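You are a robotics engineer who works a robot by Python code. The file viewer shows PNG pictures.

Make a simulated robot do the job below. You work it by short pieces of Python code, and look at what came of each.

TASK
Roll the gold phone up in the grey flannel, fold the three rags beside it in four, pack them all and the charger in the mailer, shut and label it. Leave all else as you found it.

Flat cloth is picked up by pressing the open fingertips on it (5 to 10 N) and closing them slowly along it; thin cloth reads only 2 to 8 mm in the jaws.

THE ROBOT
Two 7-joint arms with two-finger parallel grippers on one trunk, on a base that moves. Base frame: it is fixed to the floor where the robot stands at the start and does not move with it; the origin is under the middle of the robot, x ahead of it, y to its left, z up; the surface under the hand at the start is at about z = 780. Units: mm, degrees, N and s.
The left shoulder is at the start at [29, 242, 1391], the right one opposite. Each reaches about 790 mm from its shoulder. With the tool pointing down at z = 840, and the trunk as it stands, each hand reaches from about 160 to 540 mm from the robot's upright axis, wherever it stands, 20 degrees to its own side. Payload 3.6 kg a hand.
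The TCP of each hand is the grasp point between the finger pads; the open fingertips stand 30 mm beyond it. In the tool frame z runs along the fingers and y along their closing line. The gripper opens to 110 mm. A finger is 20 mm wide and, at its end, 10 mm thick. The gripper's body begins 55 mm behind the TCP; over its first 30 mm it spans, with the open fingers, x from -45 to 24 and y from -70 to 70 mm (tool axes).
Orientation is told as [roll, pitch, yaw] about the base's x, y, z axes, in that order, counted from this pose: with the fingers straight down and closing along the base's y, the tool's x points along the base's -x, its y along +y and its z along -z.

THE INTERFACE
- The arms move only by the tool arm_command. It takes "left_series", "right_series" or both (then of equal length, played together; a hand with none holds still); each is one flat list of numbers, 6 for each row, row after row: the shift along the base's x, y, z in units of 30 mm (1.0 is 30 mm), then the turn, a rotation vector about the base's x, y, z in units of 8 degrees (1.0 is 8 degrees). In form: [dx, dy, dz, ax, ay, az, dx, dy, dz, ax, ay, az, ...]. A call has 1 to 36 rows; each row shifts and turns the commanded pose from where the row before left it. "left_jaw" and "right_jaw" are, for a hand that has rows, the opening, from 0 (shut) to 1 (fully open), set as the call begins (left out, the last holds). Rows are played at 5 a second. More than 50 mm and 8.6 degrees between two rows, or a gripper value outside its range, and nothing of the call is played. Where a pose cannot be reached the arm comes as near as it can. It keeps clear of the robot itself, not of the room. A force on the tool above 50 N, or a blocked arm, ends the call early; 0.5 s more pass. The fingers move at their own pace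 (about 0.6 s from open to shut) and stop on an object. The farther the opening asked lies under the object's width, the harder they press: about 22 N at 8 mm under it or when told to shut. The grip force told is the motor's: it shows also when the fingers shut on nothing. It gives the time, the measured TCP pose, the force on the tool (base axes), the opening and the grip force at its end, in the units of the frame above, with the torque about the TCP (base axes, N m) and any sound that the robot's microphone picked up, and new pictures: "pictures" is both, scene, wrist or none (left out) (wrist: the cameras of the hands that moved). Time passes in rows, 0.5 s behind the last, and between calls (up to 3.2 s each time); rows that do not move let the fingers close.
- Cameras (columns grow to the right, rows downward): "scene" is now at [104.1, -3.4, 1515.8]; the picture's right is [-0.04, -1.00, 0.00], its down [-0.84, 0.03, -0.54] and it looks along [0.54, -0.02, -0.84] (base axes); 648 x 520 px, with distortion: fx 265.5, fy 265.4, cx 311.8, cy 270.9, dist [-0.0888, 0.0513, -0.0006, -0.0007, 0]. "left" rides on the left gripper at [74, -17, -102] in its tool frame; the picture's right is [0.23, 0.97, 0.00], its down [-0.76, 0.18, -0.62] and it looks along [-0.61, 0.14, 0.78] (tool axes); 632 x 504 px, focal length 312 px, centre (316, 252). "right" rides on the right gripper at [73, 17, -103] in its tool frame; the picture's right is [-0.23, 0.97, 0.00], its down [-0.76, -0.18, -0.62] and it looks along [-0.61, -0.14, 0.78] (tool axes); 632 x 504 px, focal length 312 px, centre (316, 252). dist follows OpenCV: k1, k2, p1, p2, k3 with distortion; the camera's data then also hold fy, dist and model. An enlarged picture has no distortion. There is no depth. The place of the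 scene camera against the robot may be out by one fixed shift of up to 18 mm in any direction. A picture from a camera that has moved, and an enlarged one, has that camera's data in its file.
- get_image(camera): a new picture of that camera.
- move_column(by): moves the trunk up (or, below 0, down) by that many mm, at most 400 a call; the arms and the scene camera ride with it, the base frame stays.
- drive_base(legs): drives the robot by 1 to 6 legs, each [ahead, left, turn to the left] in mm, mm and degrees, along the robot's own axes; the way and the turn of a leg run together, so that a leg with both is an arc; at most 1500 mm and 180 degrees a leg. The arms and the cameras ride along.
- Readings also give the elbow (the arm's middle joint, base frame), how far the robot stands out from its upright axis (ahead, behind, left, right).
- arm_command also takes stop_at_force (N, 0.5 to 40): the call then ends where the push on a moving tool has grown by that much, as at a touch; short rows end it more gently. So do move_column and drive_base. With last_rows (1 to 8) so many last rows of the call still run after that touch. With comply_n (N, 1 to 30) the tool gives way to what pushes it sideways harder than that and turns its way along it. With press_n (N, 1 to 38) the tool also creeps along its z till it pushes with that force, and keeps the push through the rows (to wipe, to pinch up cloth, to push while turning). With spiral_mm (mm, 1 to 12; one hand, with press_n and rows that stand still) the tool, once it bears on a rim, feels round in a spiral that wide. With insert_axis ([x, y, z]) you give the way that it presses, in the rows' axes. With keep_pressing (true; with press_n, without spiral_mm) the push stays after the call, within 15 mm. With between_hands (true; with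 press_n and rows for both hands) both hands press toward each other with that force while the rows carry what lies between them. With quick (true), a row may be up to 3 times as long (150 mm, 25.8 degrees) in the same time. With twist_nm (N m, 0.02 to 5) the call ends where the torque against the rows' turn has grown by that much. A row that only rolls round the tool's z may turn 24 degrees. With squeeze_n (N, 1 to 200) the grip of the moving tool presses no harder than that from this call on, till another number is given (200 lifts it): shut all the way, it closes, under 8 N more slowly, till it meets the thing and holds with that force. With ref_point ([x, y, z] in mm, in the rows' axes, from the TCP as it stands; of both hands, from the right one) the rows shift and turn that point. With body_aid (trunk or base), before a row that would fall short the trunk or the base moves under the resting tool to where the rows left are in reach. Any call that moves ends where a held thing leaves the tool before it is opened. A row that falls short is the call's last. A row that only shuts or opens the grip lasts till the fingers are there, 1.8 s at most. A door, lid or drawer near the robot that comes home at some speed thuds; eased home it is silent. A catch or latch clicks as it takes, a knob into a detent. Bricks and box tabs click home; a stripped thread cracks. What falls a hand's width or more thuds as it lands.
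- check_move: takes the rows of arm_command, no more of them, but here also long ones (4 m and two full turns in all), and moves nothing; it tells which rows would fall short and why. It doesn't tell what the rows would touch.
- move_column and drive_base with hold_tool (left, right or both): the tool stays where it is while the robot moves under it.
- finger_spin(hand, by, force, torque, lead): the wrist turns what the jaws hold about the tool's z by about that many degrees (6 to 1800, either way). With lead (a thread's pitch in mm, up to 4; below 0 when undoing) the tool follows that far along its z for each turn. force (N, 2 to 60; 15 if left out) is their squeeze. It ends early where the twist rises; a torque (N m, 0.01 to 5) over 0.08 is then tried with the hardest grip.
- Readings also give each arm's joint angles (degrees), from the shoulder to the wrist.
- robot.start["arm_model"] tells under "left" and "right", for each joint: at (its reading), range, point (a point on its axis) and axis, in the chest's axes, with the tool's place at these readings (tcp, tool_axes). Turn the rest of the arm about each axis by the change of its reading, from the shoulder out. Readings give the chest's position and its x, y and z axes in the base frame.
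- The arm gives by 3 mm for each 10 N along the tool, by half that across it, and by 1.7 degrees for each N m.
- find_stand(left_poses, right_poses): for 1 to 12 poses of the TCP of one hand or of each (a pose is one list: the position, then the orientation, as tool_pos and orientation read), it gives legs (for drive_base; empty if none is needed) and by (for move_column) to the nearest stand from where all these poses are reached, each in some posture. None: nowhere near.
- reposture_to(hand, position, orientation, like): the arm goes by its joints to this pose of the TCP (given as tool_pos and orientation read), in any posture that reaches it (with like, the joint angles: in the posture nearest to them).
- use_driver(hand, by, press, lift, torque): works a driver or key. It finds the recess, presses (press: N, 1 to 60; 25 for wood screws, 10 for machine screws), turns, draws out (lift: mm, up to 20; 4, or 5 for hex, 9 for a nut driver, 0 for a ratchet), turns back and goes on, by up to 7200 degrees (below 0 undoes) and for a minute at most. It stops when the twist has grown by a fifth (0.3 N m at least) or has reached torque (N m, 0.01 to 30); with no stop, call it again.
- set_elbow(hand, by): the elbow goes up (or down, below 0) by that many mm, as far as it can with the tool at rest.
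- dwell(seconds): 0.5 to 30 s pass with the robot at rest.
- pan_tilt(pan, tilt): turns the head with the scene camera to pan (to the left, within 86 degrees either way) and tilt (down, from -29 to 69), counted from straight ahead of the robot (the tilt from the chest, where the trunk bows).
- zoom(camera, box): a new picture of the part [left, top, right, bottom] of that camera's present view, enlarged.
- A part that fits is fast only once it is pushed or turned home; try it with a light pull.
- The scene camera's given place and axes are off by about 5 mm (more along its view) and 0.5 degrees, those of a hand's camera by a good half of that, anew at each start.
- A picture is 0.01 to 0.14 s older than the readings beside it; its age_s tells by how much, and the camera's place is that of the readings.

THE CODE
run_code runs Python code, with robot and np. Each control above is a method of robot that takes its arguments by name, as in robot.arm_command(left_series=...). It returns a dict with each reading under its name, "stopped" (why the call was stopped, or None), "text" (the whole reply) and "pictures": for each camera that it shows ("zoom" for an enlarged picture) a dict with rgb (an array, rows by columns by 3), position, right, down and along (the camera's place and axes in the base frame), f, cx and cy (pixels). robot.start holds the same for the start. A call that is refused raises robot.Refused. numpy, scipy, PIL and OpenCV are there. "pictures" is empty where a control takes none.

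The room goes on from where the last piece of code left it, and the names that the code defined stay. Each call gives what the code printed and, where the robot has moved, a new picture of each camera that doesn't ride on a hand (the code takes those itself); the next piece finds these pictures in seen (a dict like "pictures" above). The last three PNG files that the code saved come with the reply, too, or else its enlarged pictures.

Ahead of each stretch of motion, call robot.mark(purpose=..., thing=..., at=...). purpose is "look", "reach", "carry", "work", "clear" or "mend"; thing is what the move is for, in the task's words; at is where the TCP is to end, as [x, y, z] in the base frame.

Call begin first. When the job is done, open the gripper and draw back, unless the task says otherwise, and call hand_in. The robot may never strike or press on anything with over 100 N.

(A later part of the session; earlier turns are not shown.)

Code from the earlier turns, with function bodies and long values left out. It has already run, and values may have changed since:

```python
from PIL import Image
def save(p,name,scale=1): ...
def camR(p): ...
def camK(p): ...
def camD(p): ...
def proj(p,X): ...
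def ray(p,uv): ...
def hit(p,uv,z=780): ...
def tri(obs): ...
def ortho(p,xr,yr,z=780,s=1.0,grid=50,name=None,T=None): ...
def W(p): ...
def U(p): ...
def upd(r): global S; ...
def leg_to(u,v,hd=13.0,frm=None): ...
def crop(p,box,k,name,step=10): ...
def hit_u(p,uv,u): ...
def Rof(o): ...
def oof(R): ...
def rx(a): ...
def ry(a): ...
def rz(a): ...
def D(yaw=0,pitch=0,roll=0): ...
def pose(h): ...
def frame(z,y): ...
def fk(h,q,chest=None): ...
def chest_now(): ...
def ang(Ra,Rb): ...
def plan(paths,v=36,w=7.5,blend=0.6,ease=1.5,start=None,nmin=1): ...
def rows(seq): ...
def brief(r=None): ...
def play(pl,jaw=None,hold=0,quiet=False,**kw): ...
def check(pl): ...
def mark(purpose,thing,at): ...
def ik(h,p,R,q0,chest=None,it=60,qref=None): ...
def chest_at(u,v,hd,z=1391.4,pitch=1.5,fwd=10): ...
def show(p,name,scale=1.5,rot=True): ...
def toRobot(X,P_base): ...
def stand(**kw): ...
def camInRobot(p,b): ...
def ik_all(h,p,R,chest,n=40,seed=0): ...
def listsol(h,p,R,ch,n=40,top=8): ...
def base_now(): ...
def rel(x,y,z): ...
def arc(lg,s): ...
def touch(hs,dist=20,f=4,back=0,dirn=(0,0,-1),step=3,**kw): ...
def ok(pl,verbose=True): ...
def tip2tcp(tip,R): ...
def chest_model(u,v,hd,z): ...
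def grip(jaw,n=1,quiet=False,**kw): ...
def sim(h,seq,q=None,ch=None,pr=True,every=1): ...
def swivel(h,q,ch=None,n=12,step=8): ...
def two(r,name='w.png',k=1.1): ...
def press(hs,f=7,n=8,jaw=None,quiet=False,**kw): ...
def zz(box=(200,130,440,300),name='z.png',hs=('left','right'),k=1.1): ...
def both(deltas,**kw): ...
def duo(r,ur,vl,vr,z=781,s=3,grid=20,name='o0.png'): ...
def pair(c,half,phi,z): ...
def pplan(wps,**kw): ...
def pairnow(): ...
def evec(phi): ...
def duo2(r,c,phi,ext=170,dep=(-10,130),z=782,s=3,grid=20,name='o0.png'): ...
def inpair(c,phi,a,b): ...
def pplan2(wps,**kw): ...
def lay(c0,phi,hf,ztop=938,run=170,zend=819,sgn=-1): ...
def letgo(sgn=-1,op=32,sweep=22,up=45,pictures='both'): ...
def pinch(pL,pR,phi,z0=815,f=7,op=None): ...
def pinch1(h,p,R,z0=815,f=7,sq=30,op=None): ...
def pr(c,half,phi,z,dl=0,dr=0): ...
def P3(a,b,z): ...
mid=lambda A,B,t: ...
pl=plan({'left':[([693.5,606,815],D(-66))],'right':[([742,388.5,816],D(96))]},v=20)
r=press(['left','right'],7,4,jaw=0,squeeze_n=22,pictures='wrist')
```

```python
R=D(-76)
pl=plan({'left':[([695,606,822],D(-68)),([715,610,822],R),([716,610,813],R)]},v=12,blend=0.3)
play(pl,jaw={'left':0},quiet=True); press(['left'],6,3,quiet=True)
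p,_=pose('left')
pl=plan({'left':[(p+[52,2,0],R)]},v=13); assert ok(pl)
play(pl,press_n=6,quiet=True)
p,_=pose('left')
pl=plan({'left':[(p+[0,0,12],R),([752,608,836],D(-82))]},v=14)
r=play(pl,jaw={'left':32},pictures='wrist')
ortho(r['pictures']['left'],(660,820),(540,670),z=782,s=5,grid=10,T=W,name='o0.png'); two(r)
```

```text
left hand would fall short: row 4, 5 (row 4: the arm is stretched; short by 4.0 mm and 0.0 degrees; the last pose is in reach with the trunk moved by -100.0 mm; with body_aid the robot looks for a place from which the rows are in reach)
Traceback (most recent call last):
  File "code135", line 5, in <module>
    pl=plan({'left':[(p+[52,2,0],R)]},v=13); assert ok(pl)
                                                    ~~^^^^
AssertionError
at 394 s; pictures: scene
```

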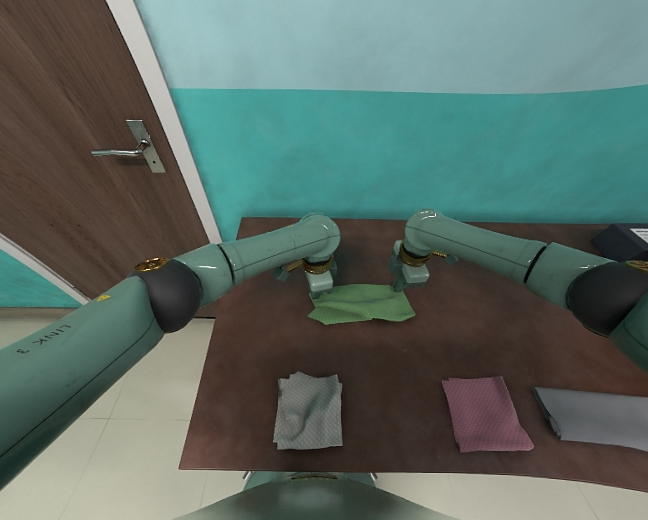

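```python
p,R=pose('left'); R2=D(-76,-5)
pl=plan({'left':[(p+[42,3,0],R2)]},v=13); assert ok(pl)
play(pl,press_n=6,quiet=True)
p,_=pose('left')
pl=plan({'left':[(p+[0,0,12],R2),([743,610,836],D(-82))]},v=14); assert ok(pl)
r=play(pl,jaw={'left':32},pictures='wrist')
ortho(r['pictures']['left'],(660,820),(540,670),z=782,s=5,grid=10,T=W,name='o0.png'); two(r)
```

```text
t=396.1 stop=None base=[187.  621.8],0.1 chest=[ 229.3  616.5 1225.3]
 l: p=[744.4 611.  834.7] o=[ -0.1  -0.4 -81.7] F=[ 0.3 -0.2  0.1] T=[0.03, 0.04, 0.0] open=31.8 g=0.0 q=[72, -8, -81, 36, 94, -92, -10] el=[ 528.  789. 1100.]
 r: p=[741.5 389.6 812.7] o=[-0.4  0.  96. ] F=[-0.1  0.5  7.6] T=[0.06, 0.08, -0.01] open=2.2 g=5.7 q=[72, 30, -88, 65, 98, -84, -34] el=[ 510.  247. 1103.]
 left joints allow a turn about the tool's z of: [160.0, -180.0] | stops so far: 1
at 396 s; pictures: scene, o0.png, w.png
```

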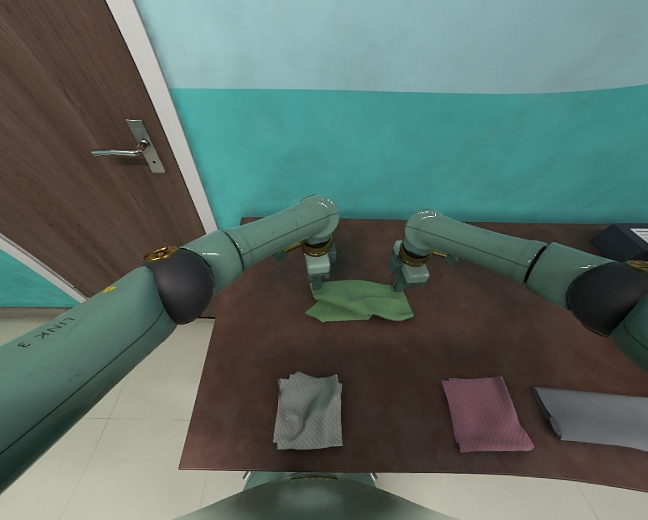

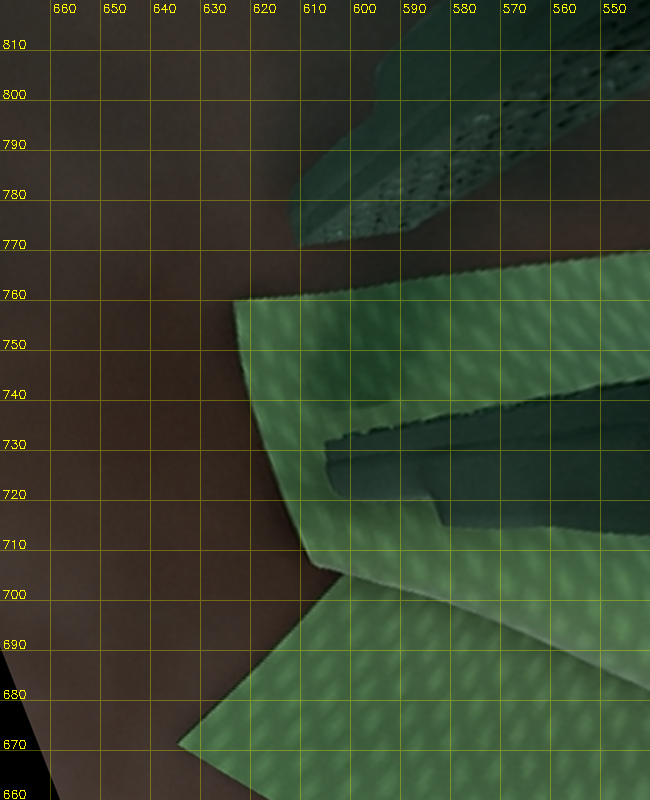

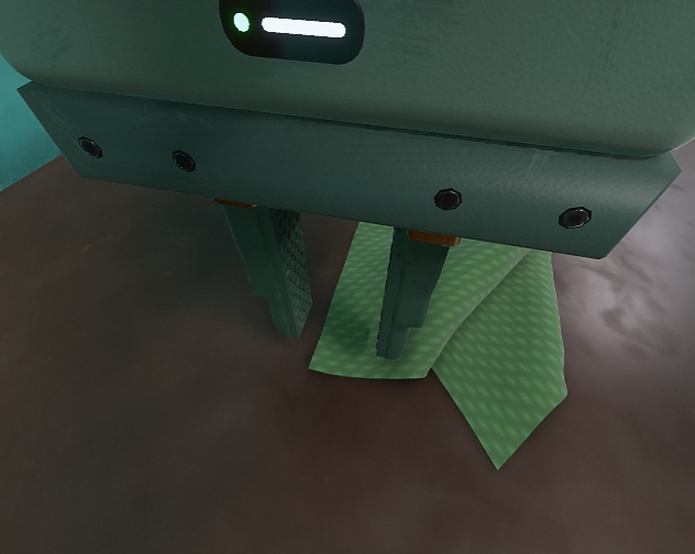

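```python
pl=plan({'left':[([741,607,814.5],D(-83))]},v=16); assert ok(pl)
play(pl,jaw={'left':29},quiet=True); press(['left'],7,3,quiet=True)
r=press(['left'],7,4,jaw=0,squeeze_n=22,pictures='wrist'); zz((210,50,430,240))
c,hf,ph=pairnow(); print(c,hf,ph)
for z in (1000,1062):
    for cc in ((720,560),(700,560)):
        print(z,cc,ok(pplan2([((c[0]-10,c[1]+10),hf+2,ph+5,900),(cc,112,30,z)],v=60)))
```

```text
t=403.5 stop=None base=[187.  621.8],0.1 chest=[ 228.5  616.5 1225.4]
 l: p=[741.4 606.4 811.4] o=[  0.2   0.1 -83.3] F=[-0.9 -0.3  7.8] T=[0.01, 0.08, 0.0] open=0.0 g=1.4 q=[70, -12, -81, 28, 90, -88, -16] el=[ 519.  766. 1094.]
 r: p=[741.3 389.5 812.8] o=[-0.6 -0.  96. ] F=[1.4 0.8 6.8] T=[0.07, 0.04, 0.0] open=2.2 g=5.5 q=[72, 30, -88, 65, 98, -84, -34] el=[ 510.  247. 1103.]
 left_mean force: [-0.56, -0.08, 6.66] | right_mean force: [0.76, 0.66, 6.98] | left joints allow a turn about the tool's z of: [150.0, -190.0] | stops so far: 1
[741.4 497.9 812.1] 108.41976295860461 -0.021227184039976837
1000 (720, 560) True
1000 (700, 560) True
1062 (720, 560) True
1062 (700, 560) True
at 404 s; pictures: scene, z.png
```

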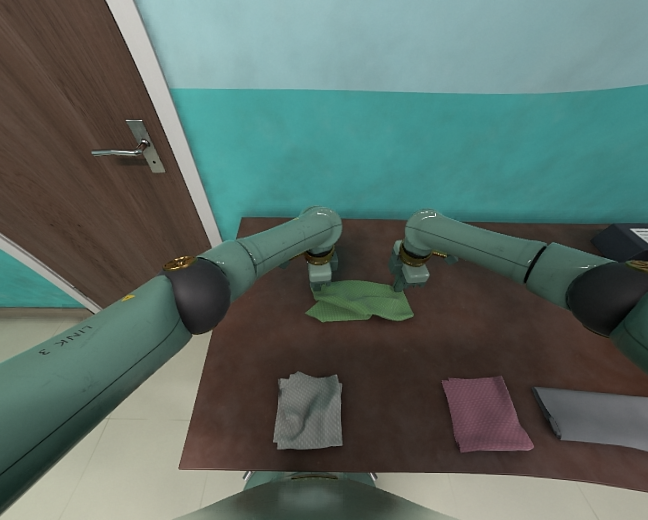

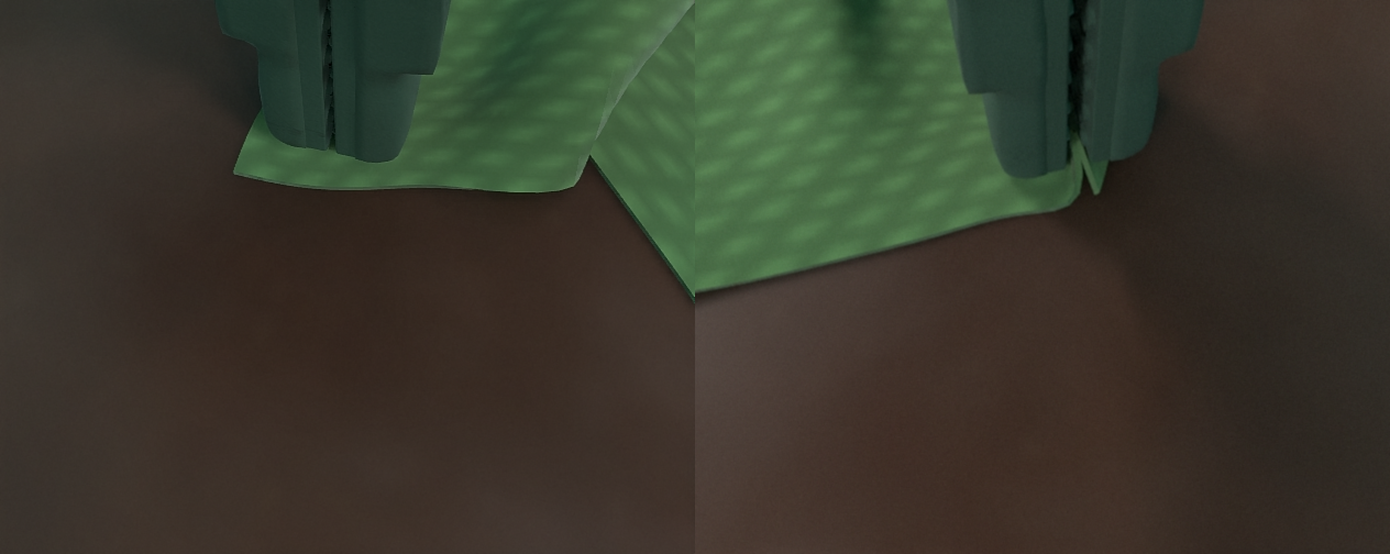

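```python
p,R=pose('left'); R2=rz(7)@D(0,-9)
tp=tip2tcp([759,592,785],R2)
pl=plan({'left':[(p+[0,0,14],R),(tp+[0,0,16],R2),(tp+[0,0,1],R2)]},v=[14,20,12],blend=0.3); assert ok(pl)
play(pl,jaw={'left':42},quiet=True); press(['left'],8,4,quiet=True)
r=press(['left'],8,4,jaw=0,squeeze_n=22,pictures='wrist'); zz((210,50,430,240)); two(r)
```

```text
t=410.1 stop=None base=[187.  621.8],0.1 chest=[ 228.4  616.5 1225. ]
 l: p=[754.1 589.7 812.4] o=[-0.3 -8.8  7.1] F=[-0.1 -1.6  8.9] T=[-0.04, 0.1, 0.01] open=1.9 g=21.9 q=[69, -12, -82, 32, 80, -82, 79] el=[ 517.  766. 1089.]
 r: p=[741.4 389.8 812.6] o=[-0.5  0.  96. ] F=[0.  1.3 6.4] T=[0.05, 0.08, 0.02] open=2.2 g=5.9 q=[72, 30, -88, 65, 98, -84, -34] el=[ 510.  248. 1103.]
 left_mean force: [0.25, -1.5, 8.04] | right_mean force: [-0.67, 0.98, 7.04] | left joints allow a turn about the tool's z of: [250.0, -90.0] | stops so far: 1
at 410 s; pictures: scene, z.png, w.png
```

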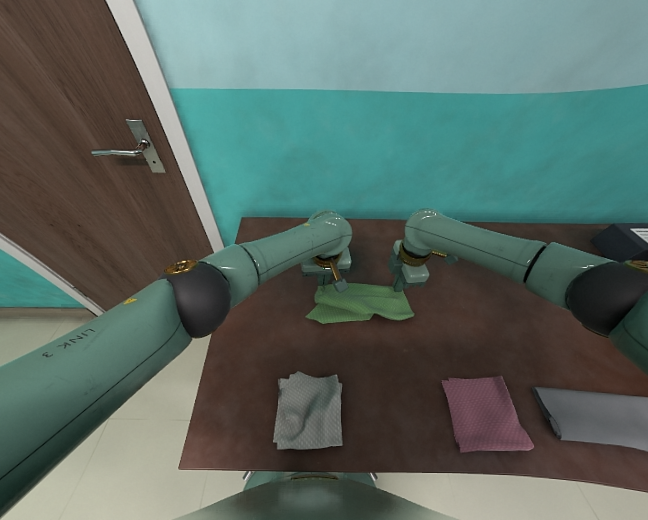

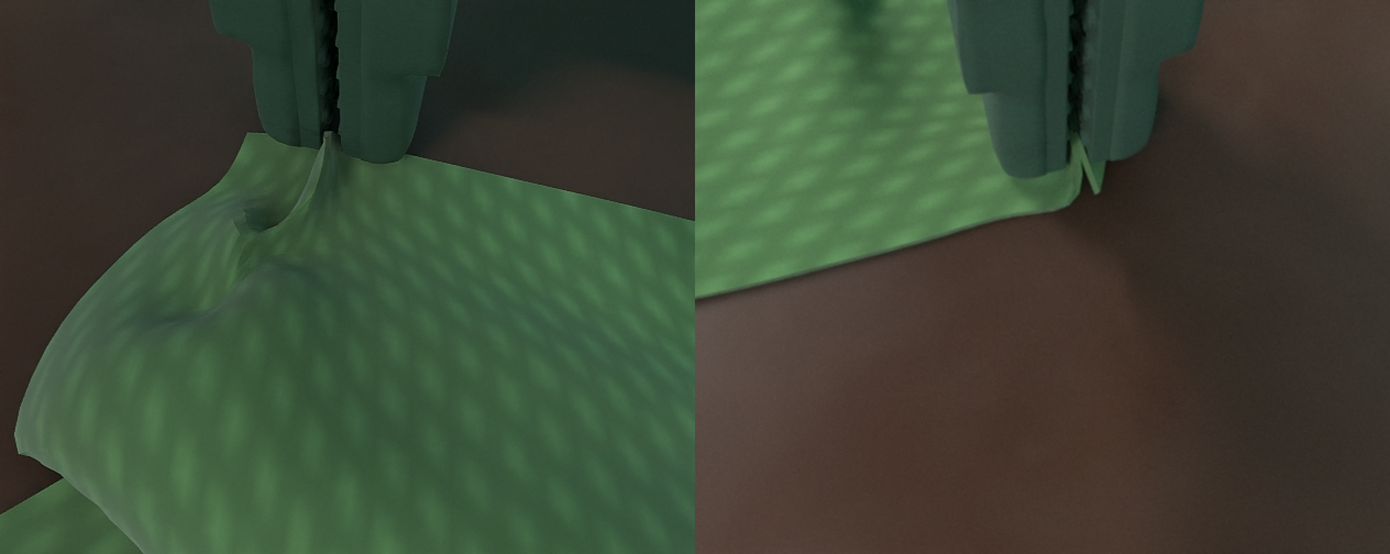

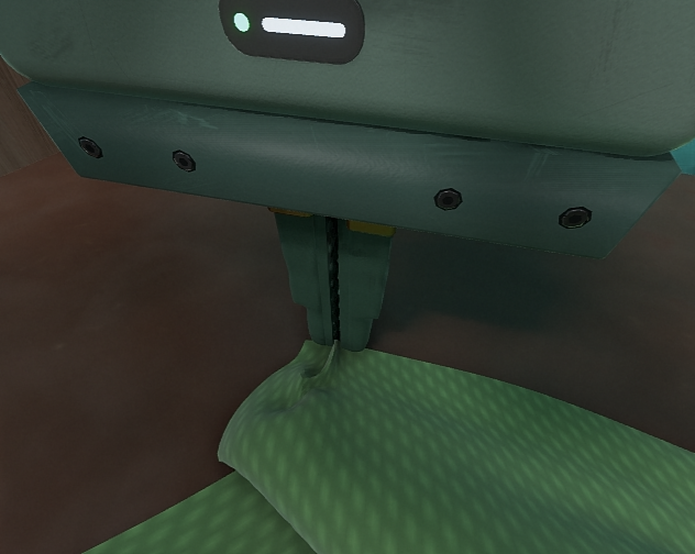

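```python
def gp(cc,phi,z,hf=99):
    d=rz(phi)@[0,hf,0]; c=np.array([cc[0],cc[1],z],float)
    return (c+d,D(phi+6)),(c-d,D(phi+94))
def gplan(wps,**kw):
    P=[gp(*w) for w in wps]; return plan({'left':[p[0] for p in P],'right':[p[1] for p in P]},**kw)
pl=gplan([((735,495),0,880),((715,515),8,980),((712,550),22,1050),((715,570),30,1068)],v=24); 
assert ok(pl)
mark('work','green rag',pl['right'][-1][0])
r=play(pl,jaw={'left':0,'right':0},pictures='wrist'); two(r)
zs=robot.zoom(camera='scene',box=[230,160,470,360])['pictures']['zoom']; Image.fromarray(zs['rgb'].astype(np.uint8)).resize((1100,880)).save('z2.png')
```

```text
t=413.3 stop=None base=[187.  621.8],0.1 chest=[ 229.8  616.4 1224.7]
 l: p=[ 666.3  657.5 1063.7] o=[ 0.2 -0.1 36.2] F=[ 1.7 -2.8  0.1] T=[0.0, -0.03, 0.0] open=1.9 g=21.6 q=[95, 17, -83, 90, 130, -120, 150] el=[ 555.  923. 1220.]
 r: p=[ 764.3  484.2 1064.6] o=[  0.3  -0.2 124.2] F=[-1.5  1.9  0. ] T=[0.13, 0.06, 0.01] open=2.2 g=5.6 q=[97, 21, -84, 69, 128, -119, -36] el=[ 552.  290. 1226.]
 left joints allow a turn about the tool's z of: [350.0, -70.0] | right joints allow a turn about the tool's z of: [240.0, -160.0] | stops so far: 1
at 414 s; pictures: scene, w.png, z2.png
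```

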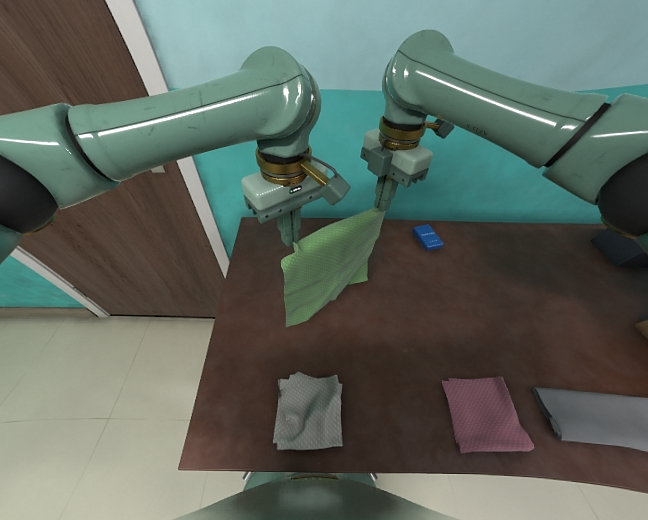

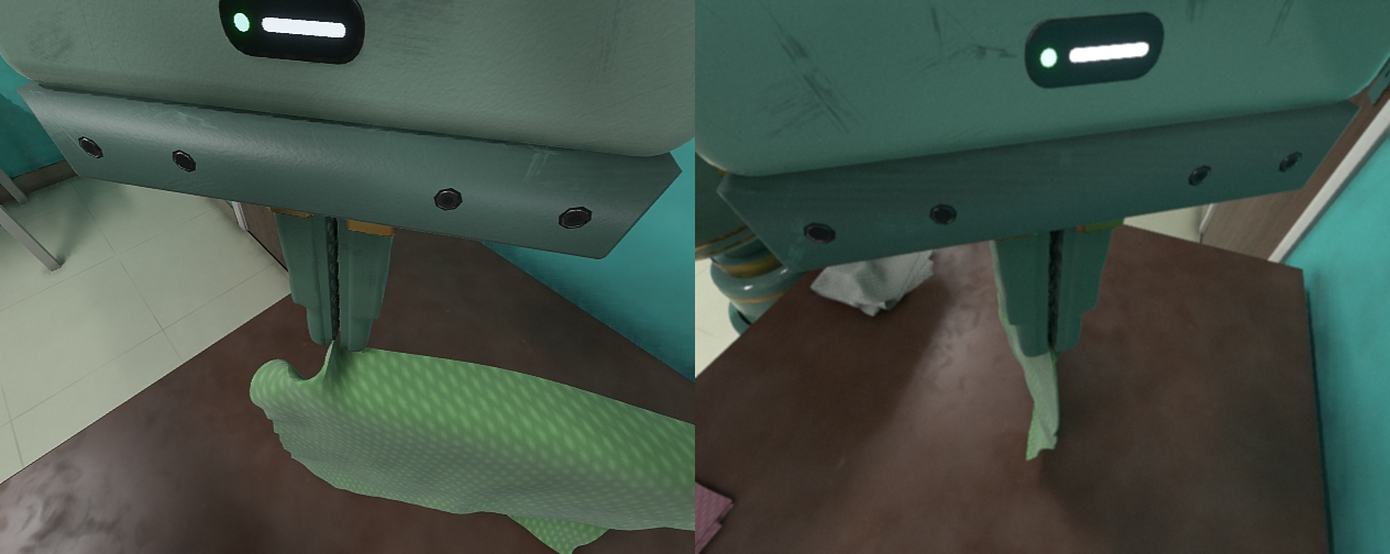

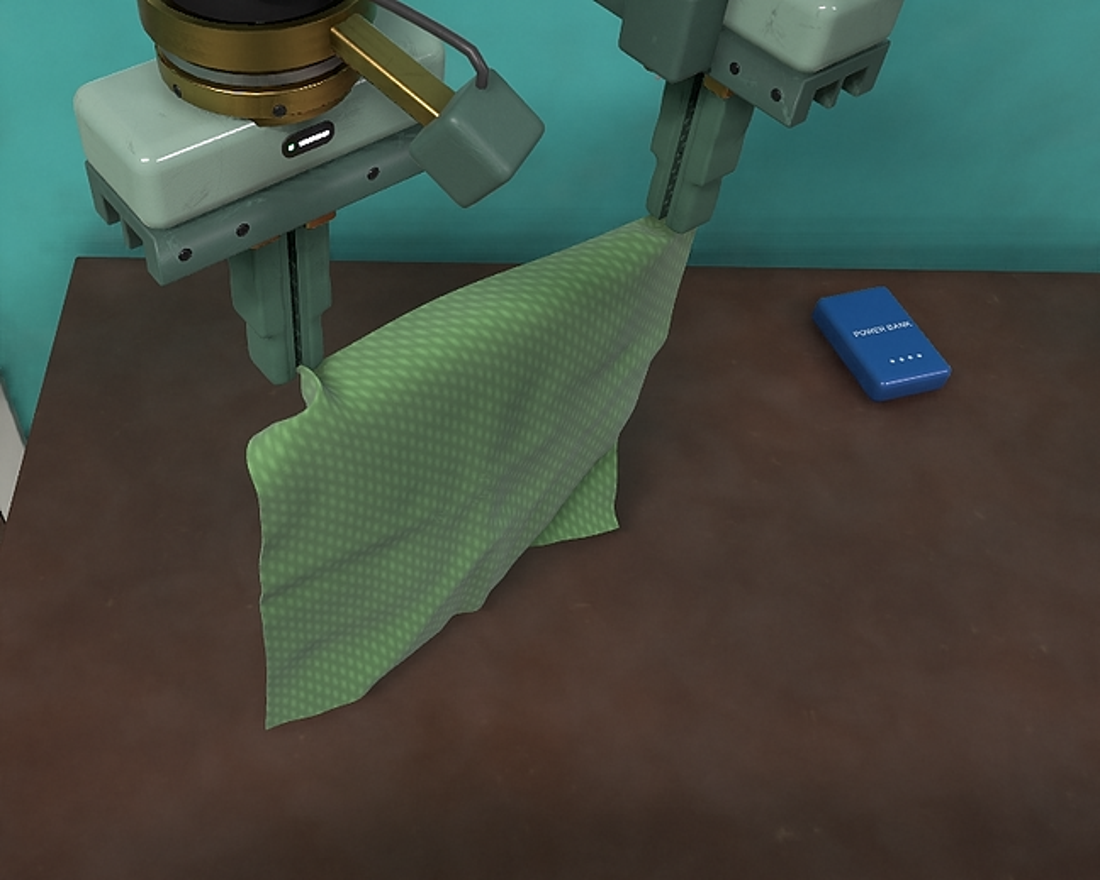

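```python
E=evec(30)[:2]; C0=np.array([760,560.])
def gs(s,h,hf=98): return (C0-E*s,30,811+h,hf)
pl=gplan([gs(0,257),gs(22,222),gs(75,172),gs(160,110),gs(267,55)],v=24,blend=0.8); print(ok(pl))
sim('left',pl['left'],every=5); sim('right',pl['right'],every=5)
if ok(pl):
    mark('work','green rag',pl['right'][-1][0])
    r=play(pl,jaw={'left':0,'right':0},pictures='wrist'); two(r)
    zs=robot.zoom(camera='scene',box=[250,240,490,430])['pictures']['zoom']
    ortho(zs,(480,830),(300,700),z=782,s=2.5,grid=20,T=W,name='o0.png')
```

```text
True
[ 673.  655. 1064.] [  95.   16.  -82.   88.  129. -120.  149.] 0 el [ 556.  917. 1219.]
[ 670.  621. 1009.] [  88.   11.  -83.   84.  120. -116.  148.] 0 el [ 558.  887. 1181.]
[590. 575. 936.] [  80.    6.  -89.   93.  109. -109.  159.] 0 el [ 549.  862. 1135.]
[502. 524. 879.] [  74.   -4.  -98.   96.  100. -104.  170.] 0 el [ 533.  810. 1099.]
[480. 511. 866.] [  81.   -9. -108.   95.  100.  -91.  170.] 0 el [ 540.  784. 1134.]
[ 772.  483. 1065.] [  96.   20.  -83.   66.  128. -119.  -38.] 0 el [ 553.  296. 1225.]
[ 768.  451. 1009.] [  90.   25.  -83.   70.  120. -113.  -42.] 0 el [ 543.  269. 1192.]
[688. 406. 936.] [  80.   41.  -84.   95.  110. -104.  -38.] 0 el [ 495.  192. 1153.]
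[600. 354. 879.] [ 70.  56. -86. 112.  97. -94. -38.] 0 el [ 427.  132. 1135.]
[578. 342. 866.] [ 67.  60. -86. 116.  94. -92. -39.] 0 el [ 409.  120. 1134.]
t=420.8 stop=None base=[187.  621.8],0.1 chest=[ 229.4  616.1 1226. ]
 l: p=[480.  511.6 866.4] o=[-0.2  0.1 35.9] F=[ 1.1 -1.1  0.2] T=[0.02, 0.05, 0.0] open=1.9 g=22.5 q=[74, -6, -101, 95, 97, -101, 172] el=[ 528.  795. 1098.]
 r: p=[578.1 340.9 866.1] o=[  0.1   0.  123.6] F=[-0.5  0.7  0.2] T=[0.04, 0.01, 0.0] open=2.2 g=5.8 q=[68, 60, -87, 116, 94, -91, -38] el=[ 410.  120. 1137.]
 left joints allow a turn about the tool's z of: [340.0, 0.0] | right joints allow a turn about the tool's z of: [210.0, -130.0] | stops so far: 1
at 421 s; pictures: scene, w.png, o0.png
```

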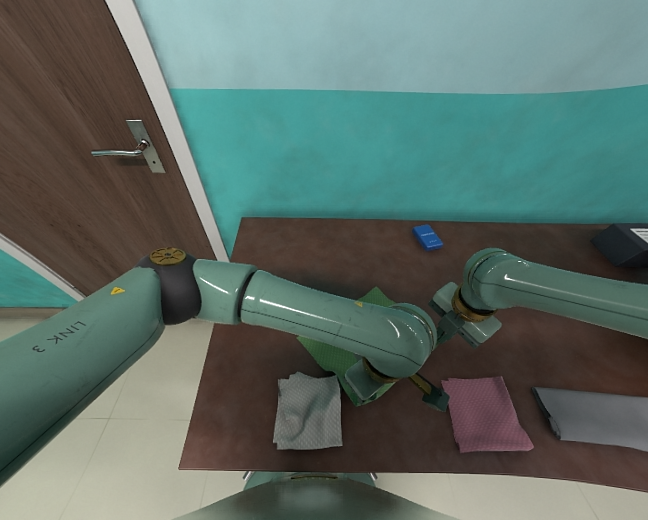

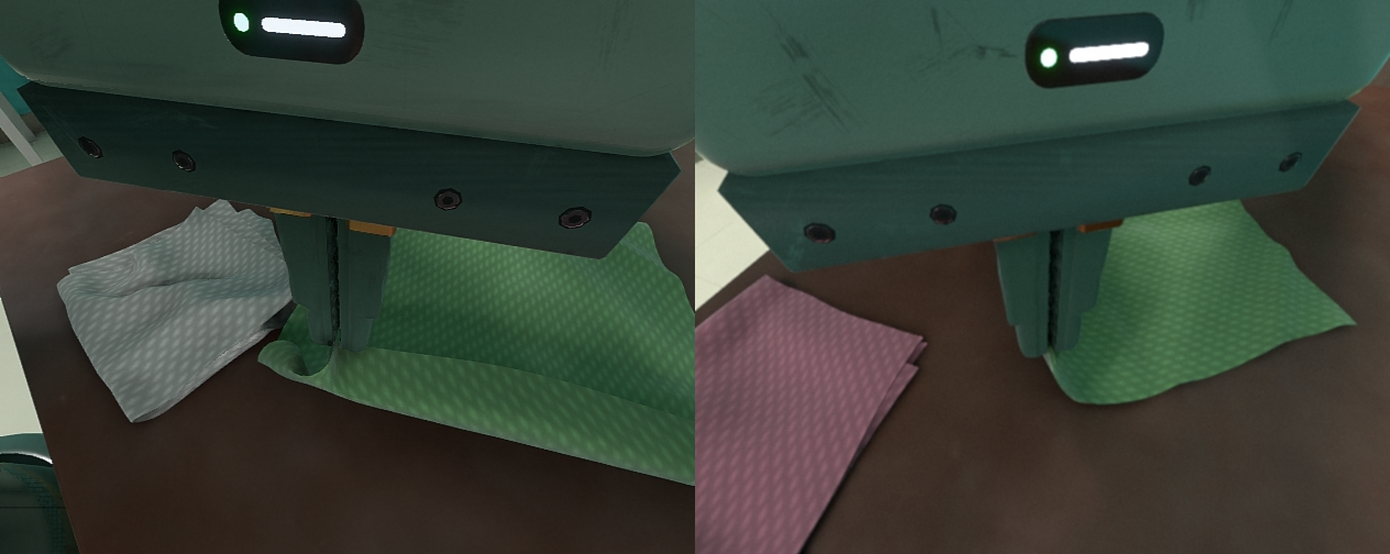

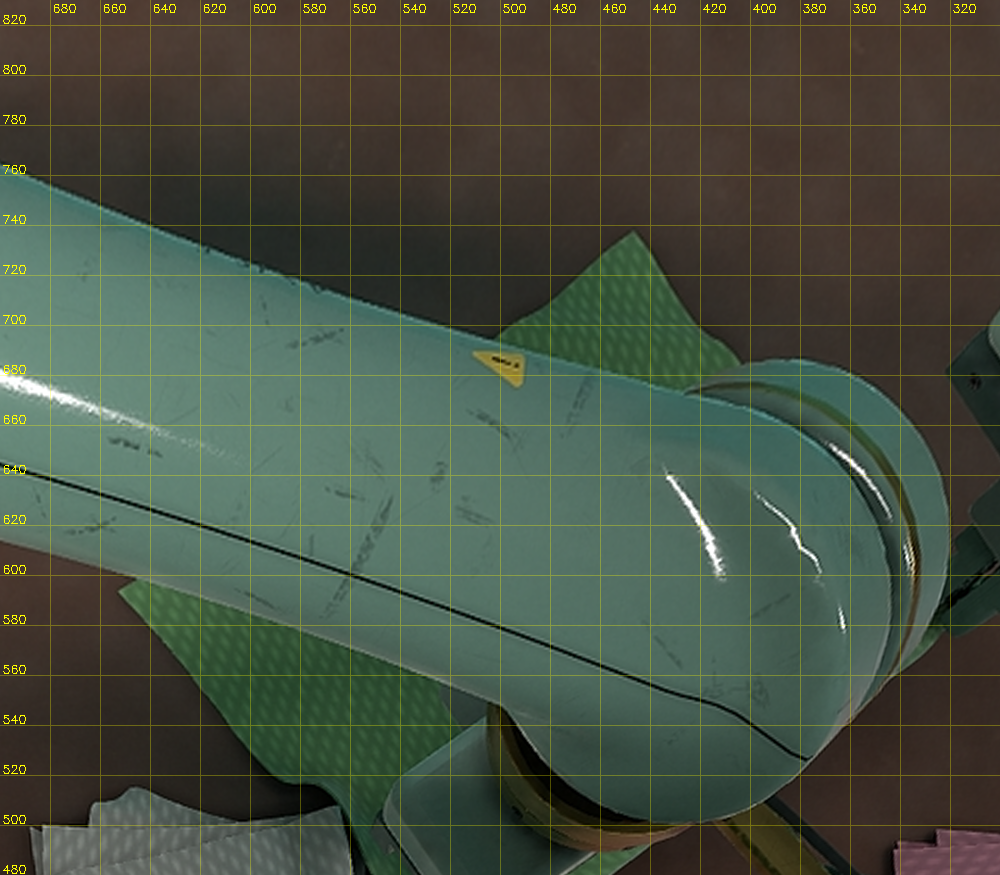

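```python
pic=r['pictures']['right']
def px(x,y,k=1.1,off=0): return np.array([[632-1-(x-off)/k,504-1-y/k]])
print(U(hit(pic,px(1355,323,off=695),782)))
e35=np.array([.819,.574,0]); TL=np.array([611.6,603.5,811]); TR=np.array([712,432,811.])
RLt,RRt=D(35+3),D(35+90)
pl=plan({'left':[(TL-e35*112+[0,0,84],D(34)),(TL-e35*62+[0,0,72],D(36)),(TL-e35*22+[0,0,36],RLt)],
         'right':[(TR-e35*100+[0,0,80],D(124)),(TR-e35*56+[0,0,70],D(125)),(TR-e35*22+[0,0,36],RRt)]},v=20,blend=0.7)
print([round(np.linalg.norm(a[0]-b[0])) for a,b in zip(pl['left'],pl['right'])])
if ok(pl):
    mark('work','green rag',TR)
    r=play(pl,jaw={'left':0,'right':0},pictures='wrist'); two(r)
    duo2(r,(662,538.5),35,ext=160,dep=(20,160),s=3,name='o1.png')
```

```text
[[748.2 441.5 782. ]]
[197, 197, 197, 198, 198, 198, 198, 198, 198, 199, 199, 199]
t=423.4 stop=None base=[187.  621.8],0.1 chest=[ 229.4  616.  1226. ]
 l: p=[593.9 591.2 847.3] o=[ 0.2  0.2 37.7] F=[ 1.2 -1.7  0.2] T=[-0.01, 0.0, -0.01] open=1.9 g=22.0 q=[73, 7, -96, 87, 96, -97, 150] el=[ 534.  868. 1097.]
 r: p=[694.3 419.8 846.9] o=[ -0.1   0.3 125. ] F=[-1.   1.3  0.3] T=[0.07, 0.04, 0.0] open=2.2 g=5.9 q=[71, 35, -85, 85, 97, -93, -46] el=[ 495.  220. 1107.]
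 left joints allow a turn about the tool's z of: [320.0, -20.0] | right joints allow a turn about the tool's z of: [220.0, -120.0] | stops so far: 1
at 423 s; pictures: scene, w.png, o1.png
```

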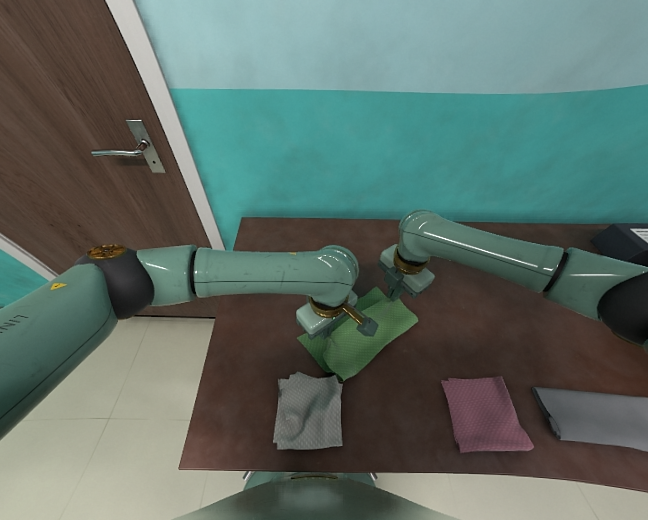

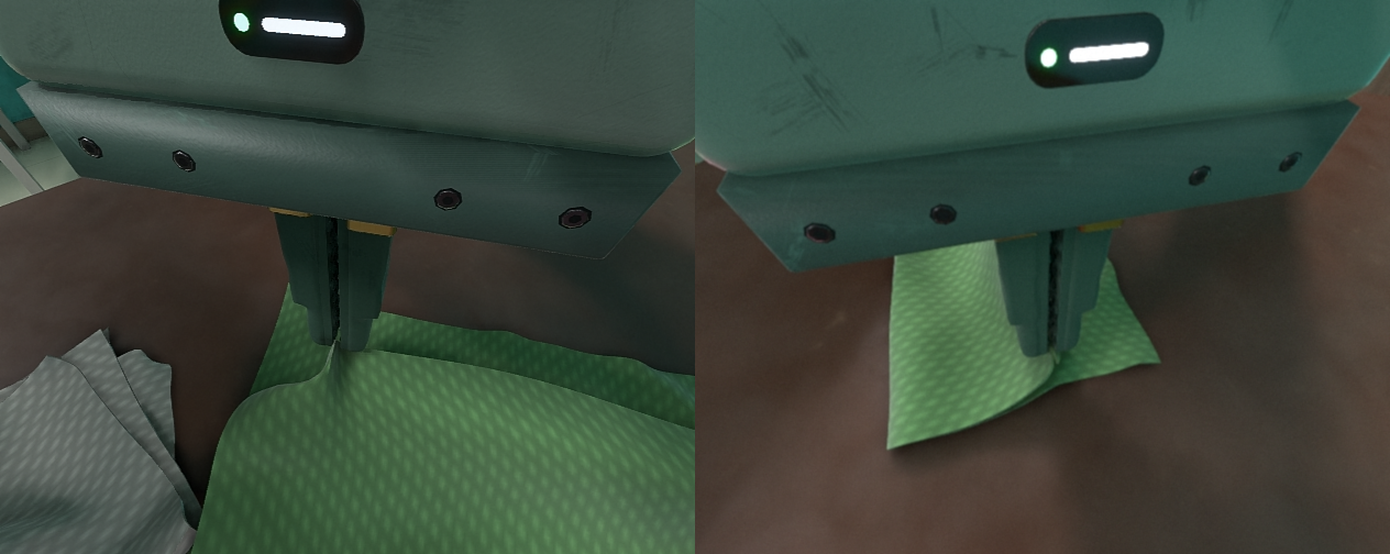

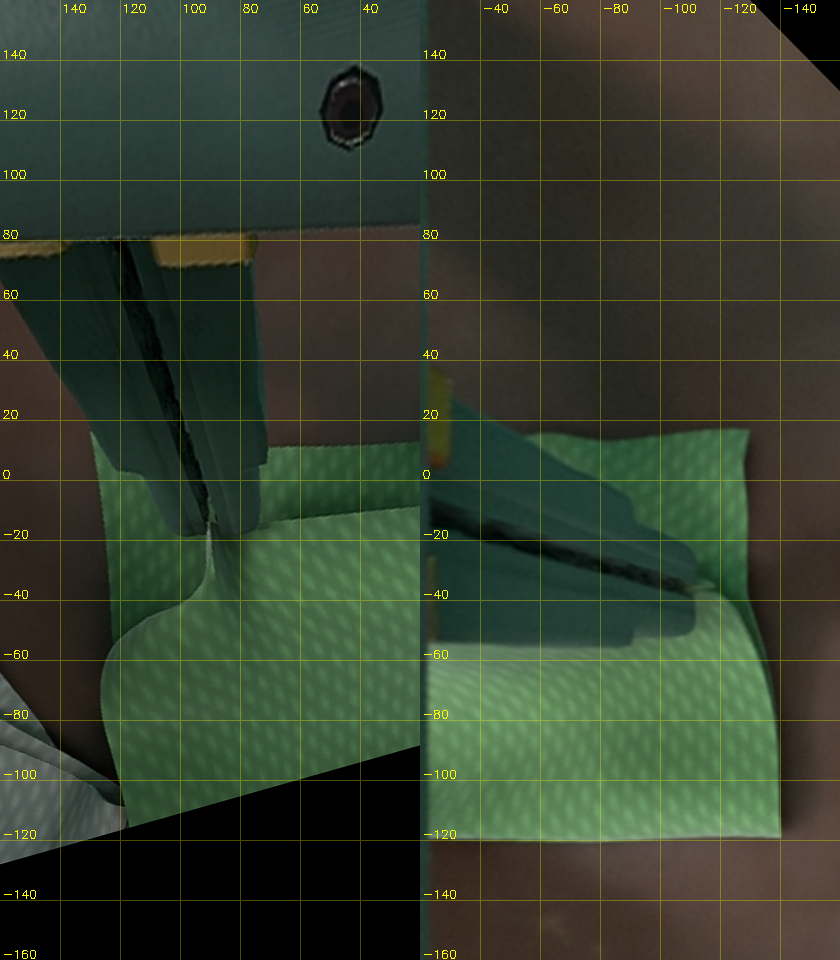

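```python
zz((270,60,450,230),hs=('left',),k=1.6)
zs=robot.zoom(camera='scene',box=[290,300,380,390])['pictures']['zoom']; Image.fromarray(zs['rgb'].astype(np.uint8)).resize((1000,800)).save('z2.png')
```

```text
at 424 s; pictures: z.png, z2.png
```

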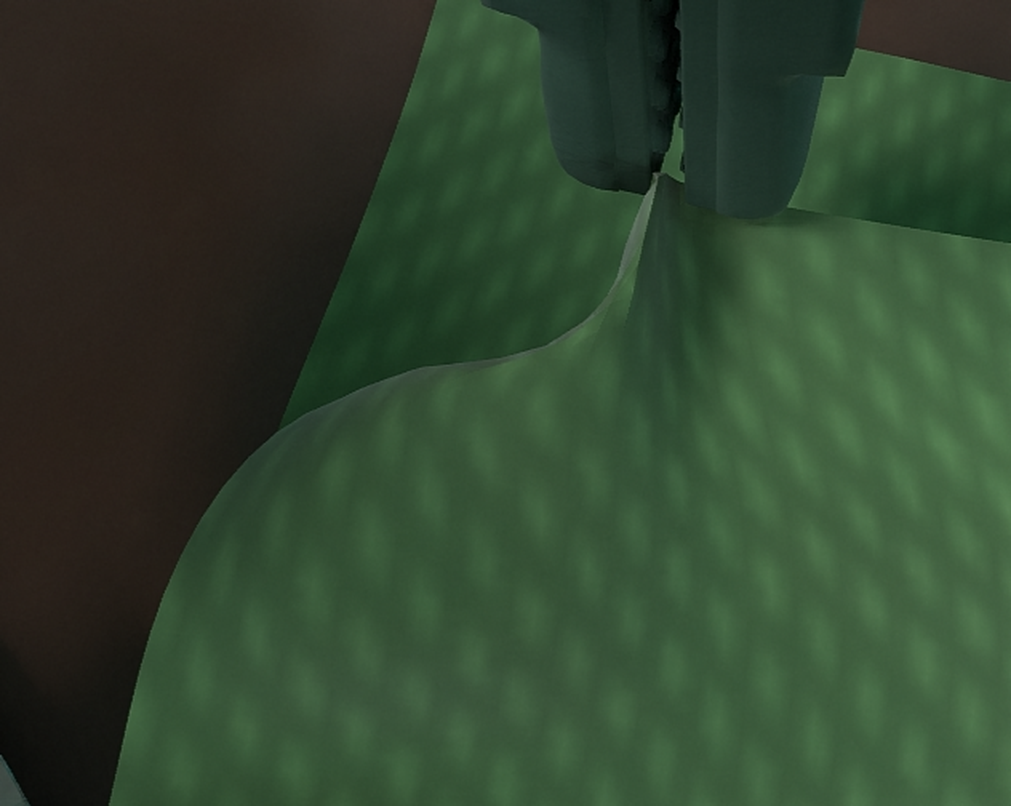

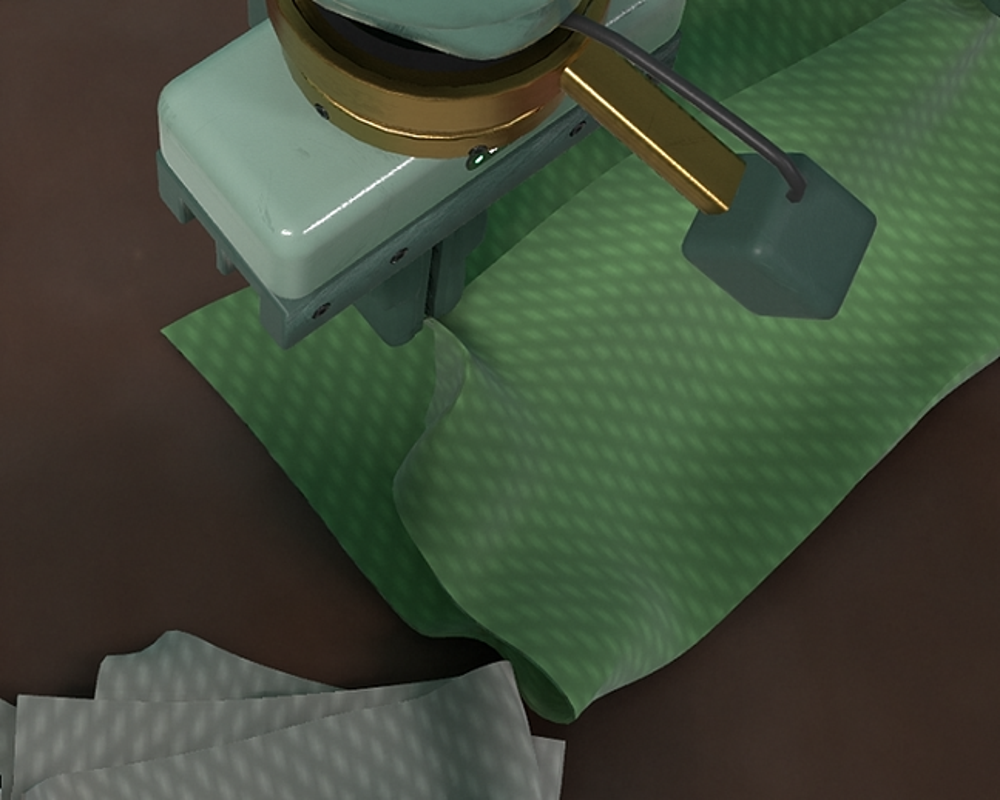

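```python
def st(a,b,h): return np.r_[inpair((662,538.5),35,a,b),811+h]
pl=plan({'left':[(st(12,92,40),RLt),(st(-12,80,8),RLt)],'right':[(st(-10,-105,34),RRt),(st(-28,-116,7),RRt)]},v=[16,12],blend=0.3)
assert ok(pl); play(pl,jaw={'left':0,'right':0},quiet=True)
pl=plan({'left':[(st(-12,100,5),RLt),(st(-12,103,50),RLt)],'right':[(st(-22,-116,6),RRt),(st(-18,-116,50),RRt)]},v=[8,20],blend=0.3)
mark('clear','green rag',st(-18,-116,50))
r=play(pl,jaw={'left':46,'right':44},pictures='wrist'); two(r)
duo2(r,(662,538.5),35,ext=160,dep=(0,160),s=3,name='o1.png')
```

```text
t=427.5 stop=None base=[187.  621.8],0.1 chest=[ 229.6  616.1 1226. ]
 l: p=[592.8 616.2 861.6] o=[-0.1  0.2 38.4] F=[ 0.1 -0.2  0.1] T=[0.03, 0.02, -0.01] open=46.2 g=0.1 q=[75, 12, -96, 93, 98, -97, 152] el=[ 536.  897. 1107.]
 r: p=[714.  432.6 861.3] o=[  0.1  -0.1 125. ] F=[ 0.1 -0.1  0. ] T=[0.03, 0.02, -0.01] open=43.7 g=0.1 q=[72, 31, -84, 80, 100, -96, -47] el=[ 508.  238. 1112.]
 left joints allow a turn about the tool's z of: [320.0, -20.0] | right joints allow a turn about the tool's z of: [220.0, -120.0] | stops so far: 1
at 427 s; pictures: scene, w.png, o1.png
```

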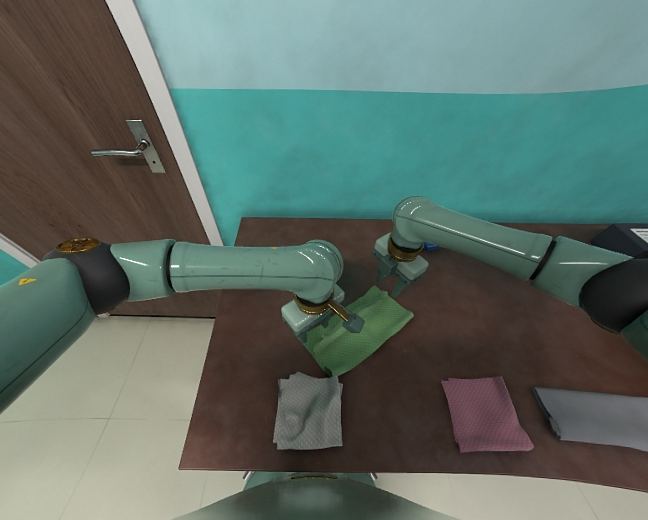

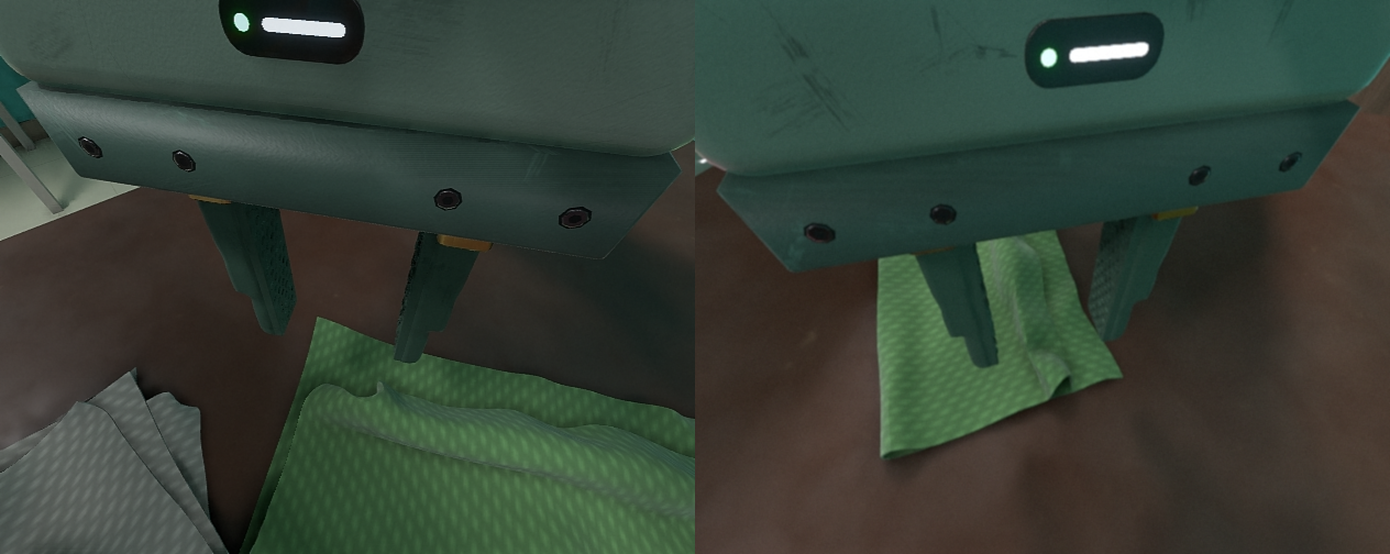

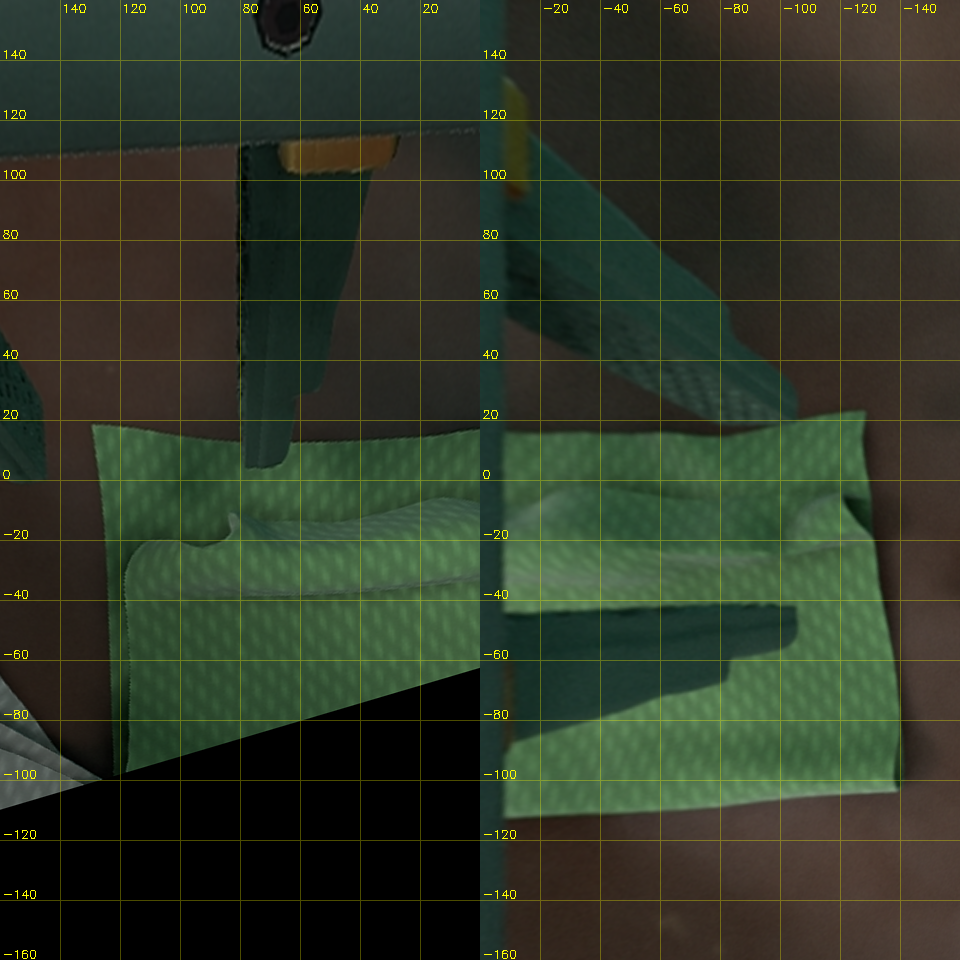

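```python
pL,RL=pose('left'); pR,RR=pose('right')
aL,aR=st(9,0,45),st(-101,-3,45)
pl=plan({'left':[(st(10,70,55),D(-50)),(aL,D(-145))],'right':[(st(-85,-95,55),D(85)),(aR,D(35))]},v=34,w=8.3)
print(ok(pl)); sim('left',pl['left'],every=5); sim('right',pl['right'],every=5)
if ok(pl):
    mark('reach','green rag',st(7,0,0))
    r=play(pl,jaw={'left':46,'right':46},pictures='wrist'); two(r)
    c,hf,ph=pairnow(); print(c,hf,ph); duo2(r,c,ph,ext=160,dep=(0,100),s=3,name='o1.png')
```

```text
True
[594. 616. 862.] [ 75.  12. -96.  93.  98. -97. 149.] 0 el [ 536.  895. 1106.]
[611. 609. 864.] [ 74.  10. -93.  88.  98. -99. 106.] 0 el [ 535.  885. 1101.]
[628. 602. 866.] [  73.    8.  -90.   83.   98. -101.   63.] 0 el [ 534.  873. 1096.]
[645. 580. 862.] [  71.    2.  -87.   74.   97. -102.   18.] 0 el [ 531.  843. 1090.]
[662. 555. 858.] [  70.   -4.  -84.   63.   95. -102.  -28.] 0 el [ 526.  807. 1089.]
[669. 544. 856.] [  70.   -7.  -84.   57.   94. -101.  -49.] 0 el [ 523.  790. 1090.]
[712. 432. 861.] [ 72.  32. -84.  80. 100. -96. -46.] 0 el [ 507.  237. 1112.]
[682. 423. 864.] [ 72.  37. -86.  90.  99. -95. -23.] 0 el [ 494.  211. 1116.]
[651. 413. 866.] [ 72.  42. -88.  98.  98. -94.  -0.] 0 el [ 480.  189. 1121.]
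[622. 437. 862.] [ 72.  41. -91. 104.  96. -94.  28.] 0 el [ 482.  193. 1119.]
[594. 465. 858.] [ 72.  38. -93. 109.  94. -95.  57.] 0 el [ 488.  204. 1114.]
[581. 478. 856.] [ 72.  37. -94. 111.  93. -95.  71.] 0 el [ 491.  211. 1111.]
t=432.5 stop=None base=[187.  621.8],0.1 chest=[ 229.8  616.4 1224.9]
 l: p=[669.9 544.2 855.3] o=[  -0.2    0.2 -145.2] F=[ 0.2 -0.1  0.4] T=[0.02, 0.03, 0.0] open=46.2 g=0.2 q=[70, -8, -83, 57, 94, -102, -49] el=[ 523.  790. 1089.]
 r: p=[580.9 478.6 855.3] o=[-0.3  0.1 35.2] F=[-0.1 -0.3  0. ] T=[0.04, 0.0, 0.0] open=46.6 g=0.0 q=[73, 37, -96, 111, 93, -95, 71] el=[ 494.  212. 1114.]
 left joints allow a turn about the tool's z of: [120.0, -220.0] | right joints allow a turn about the tool's z of: [100.0, -240.0] | stops so far: 1
[625.4 511.4 855.3] 55.2467646111517 -53.59567024338195
at 433 s; pictures: scene, w.png, o1.png
```

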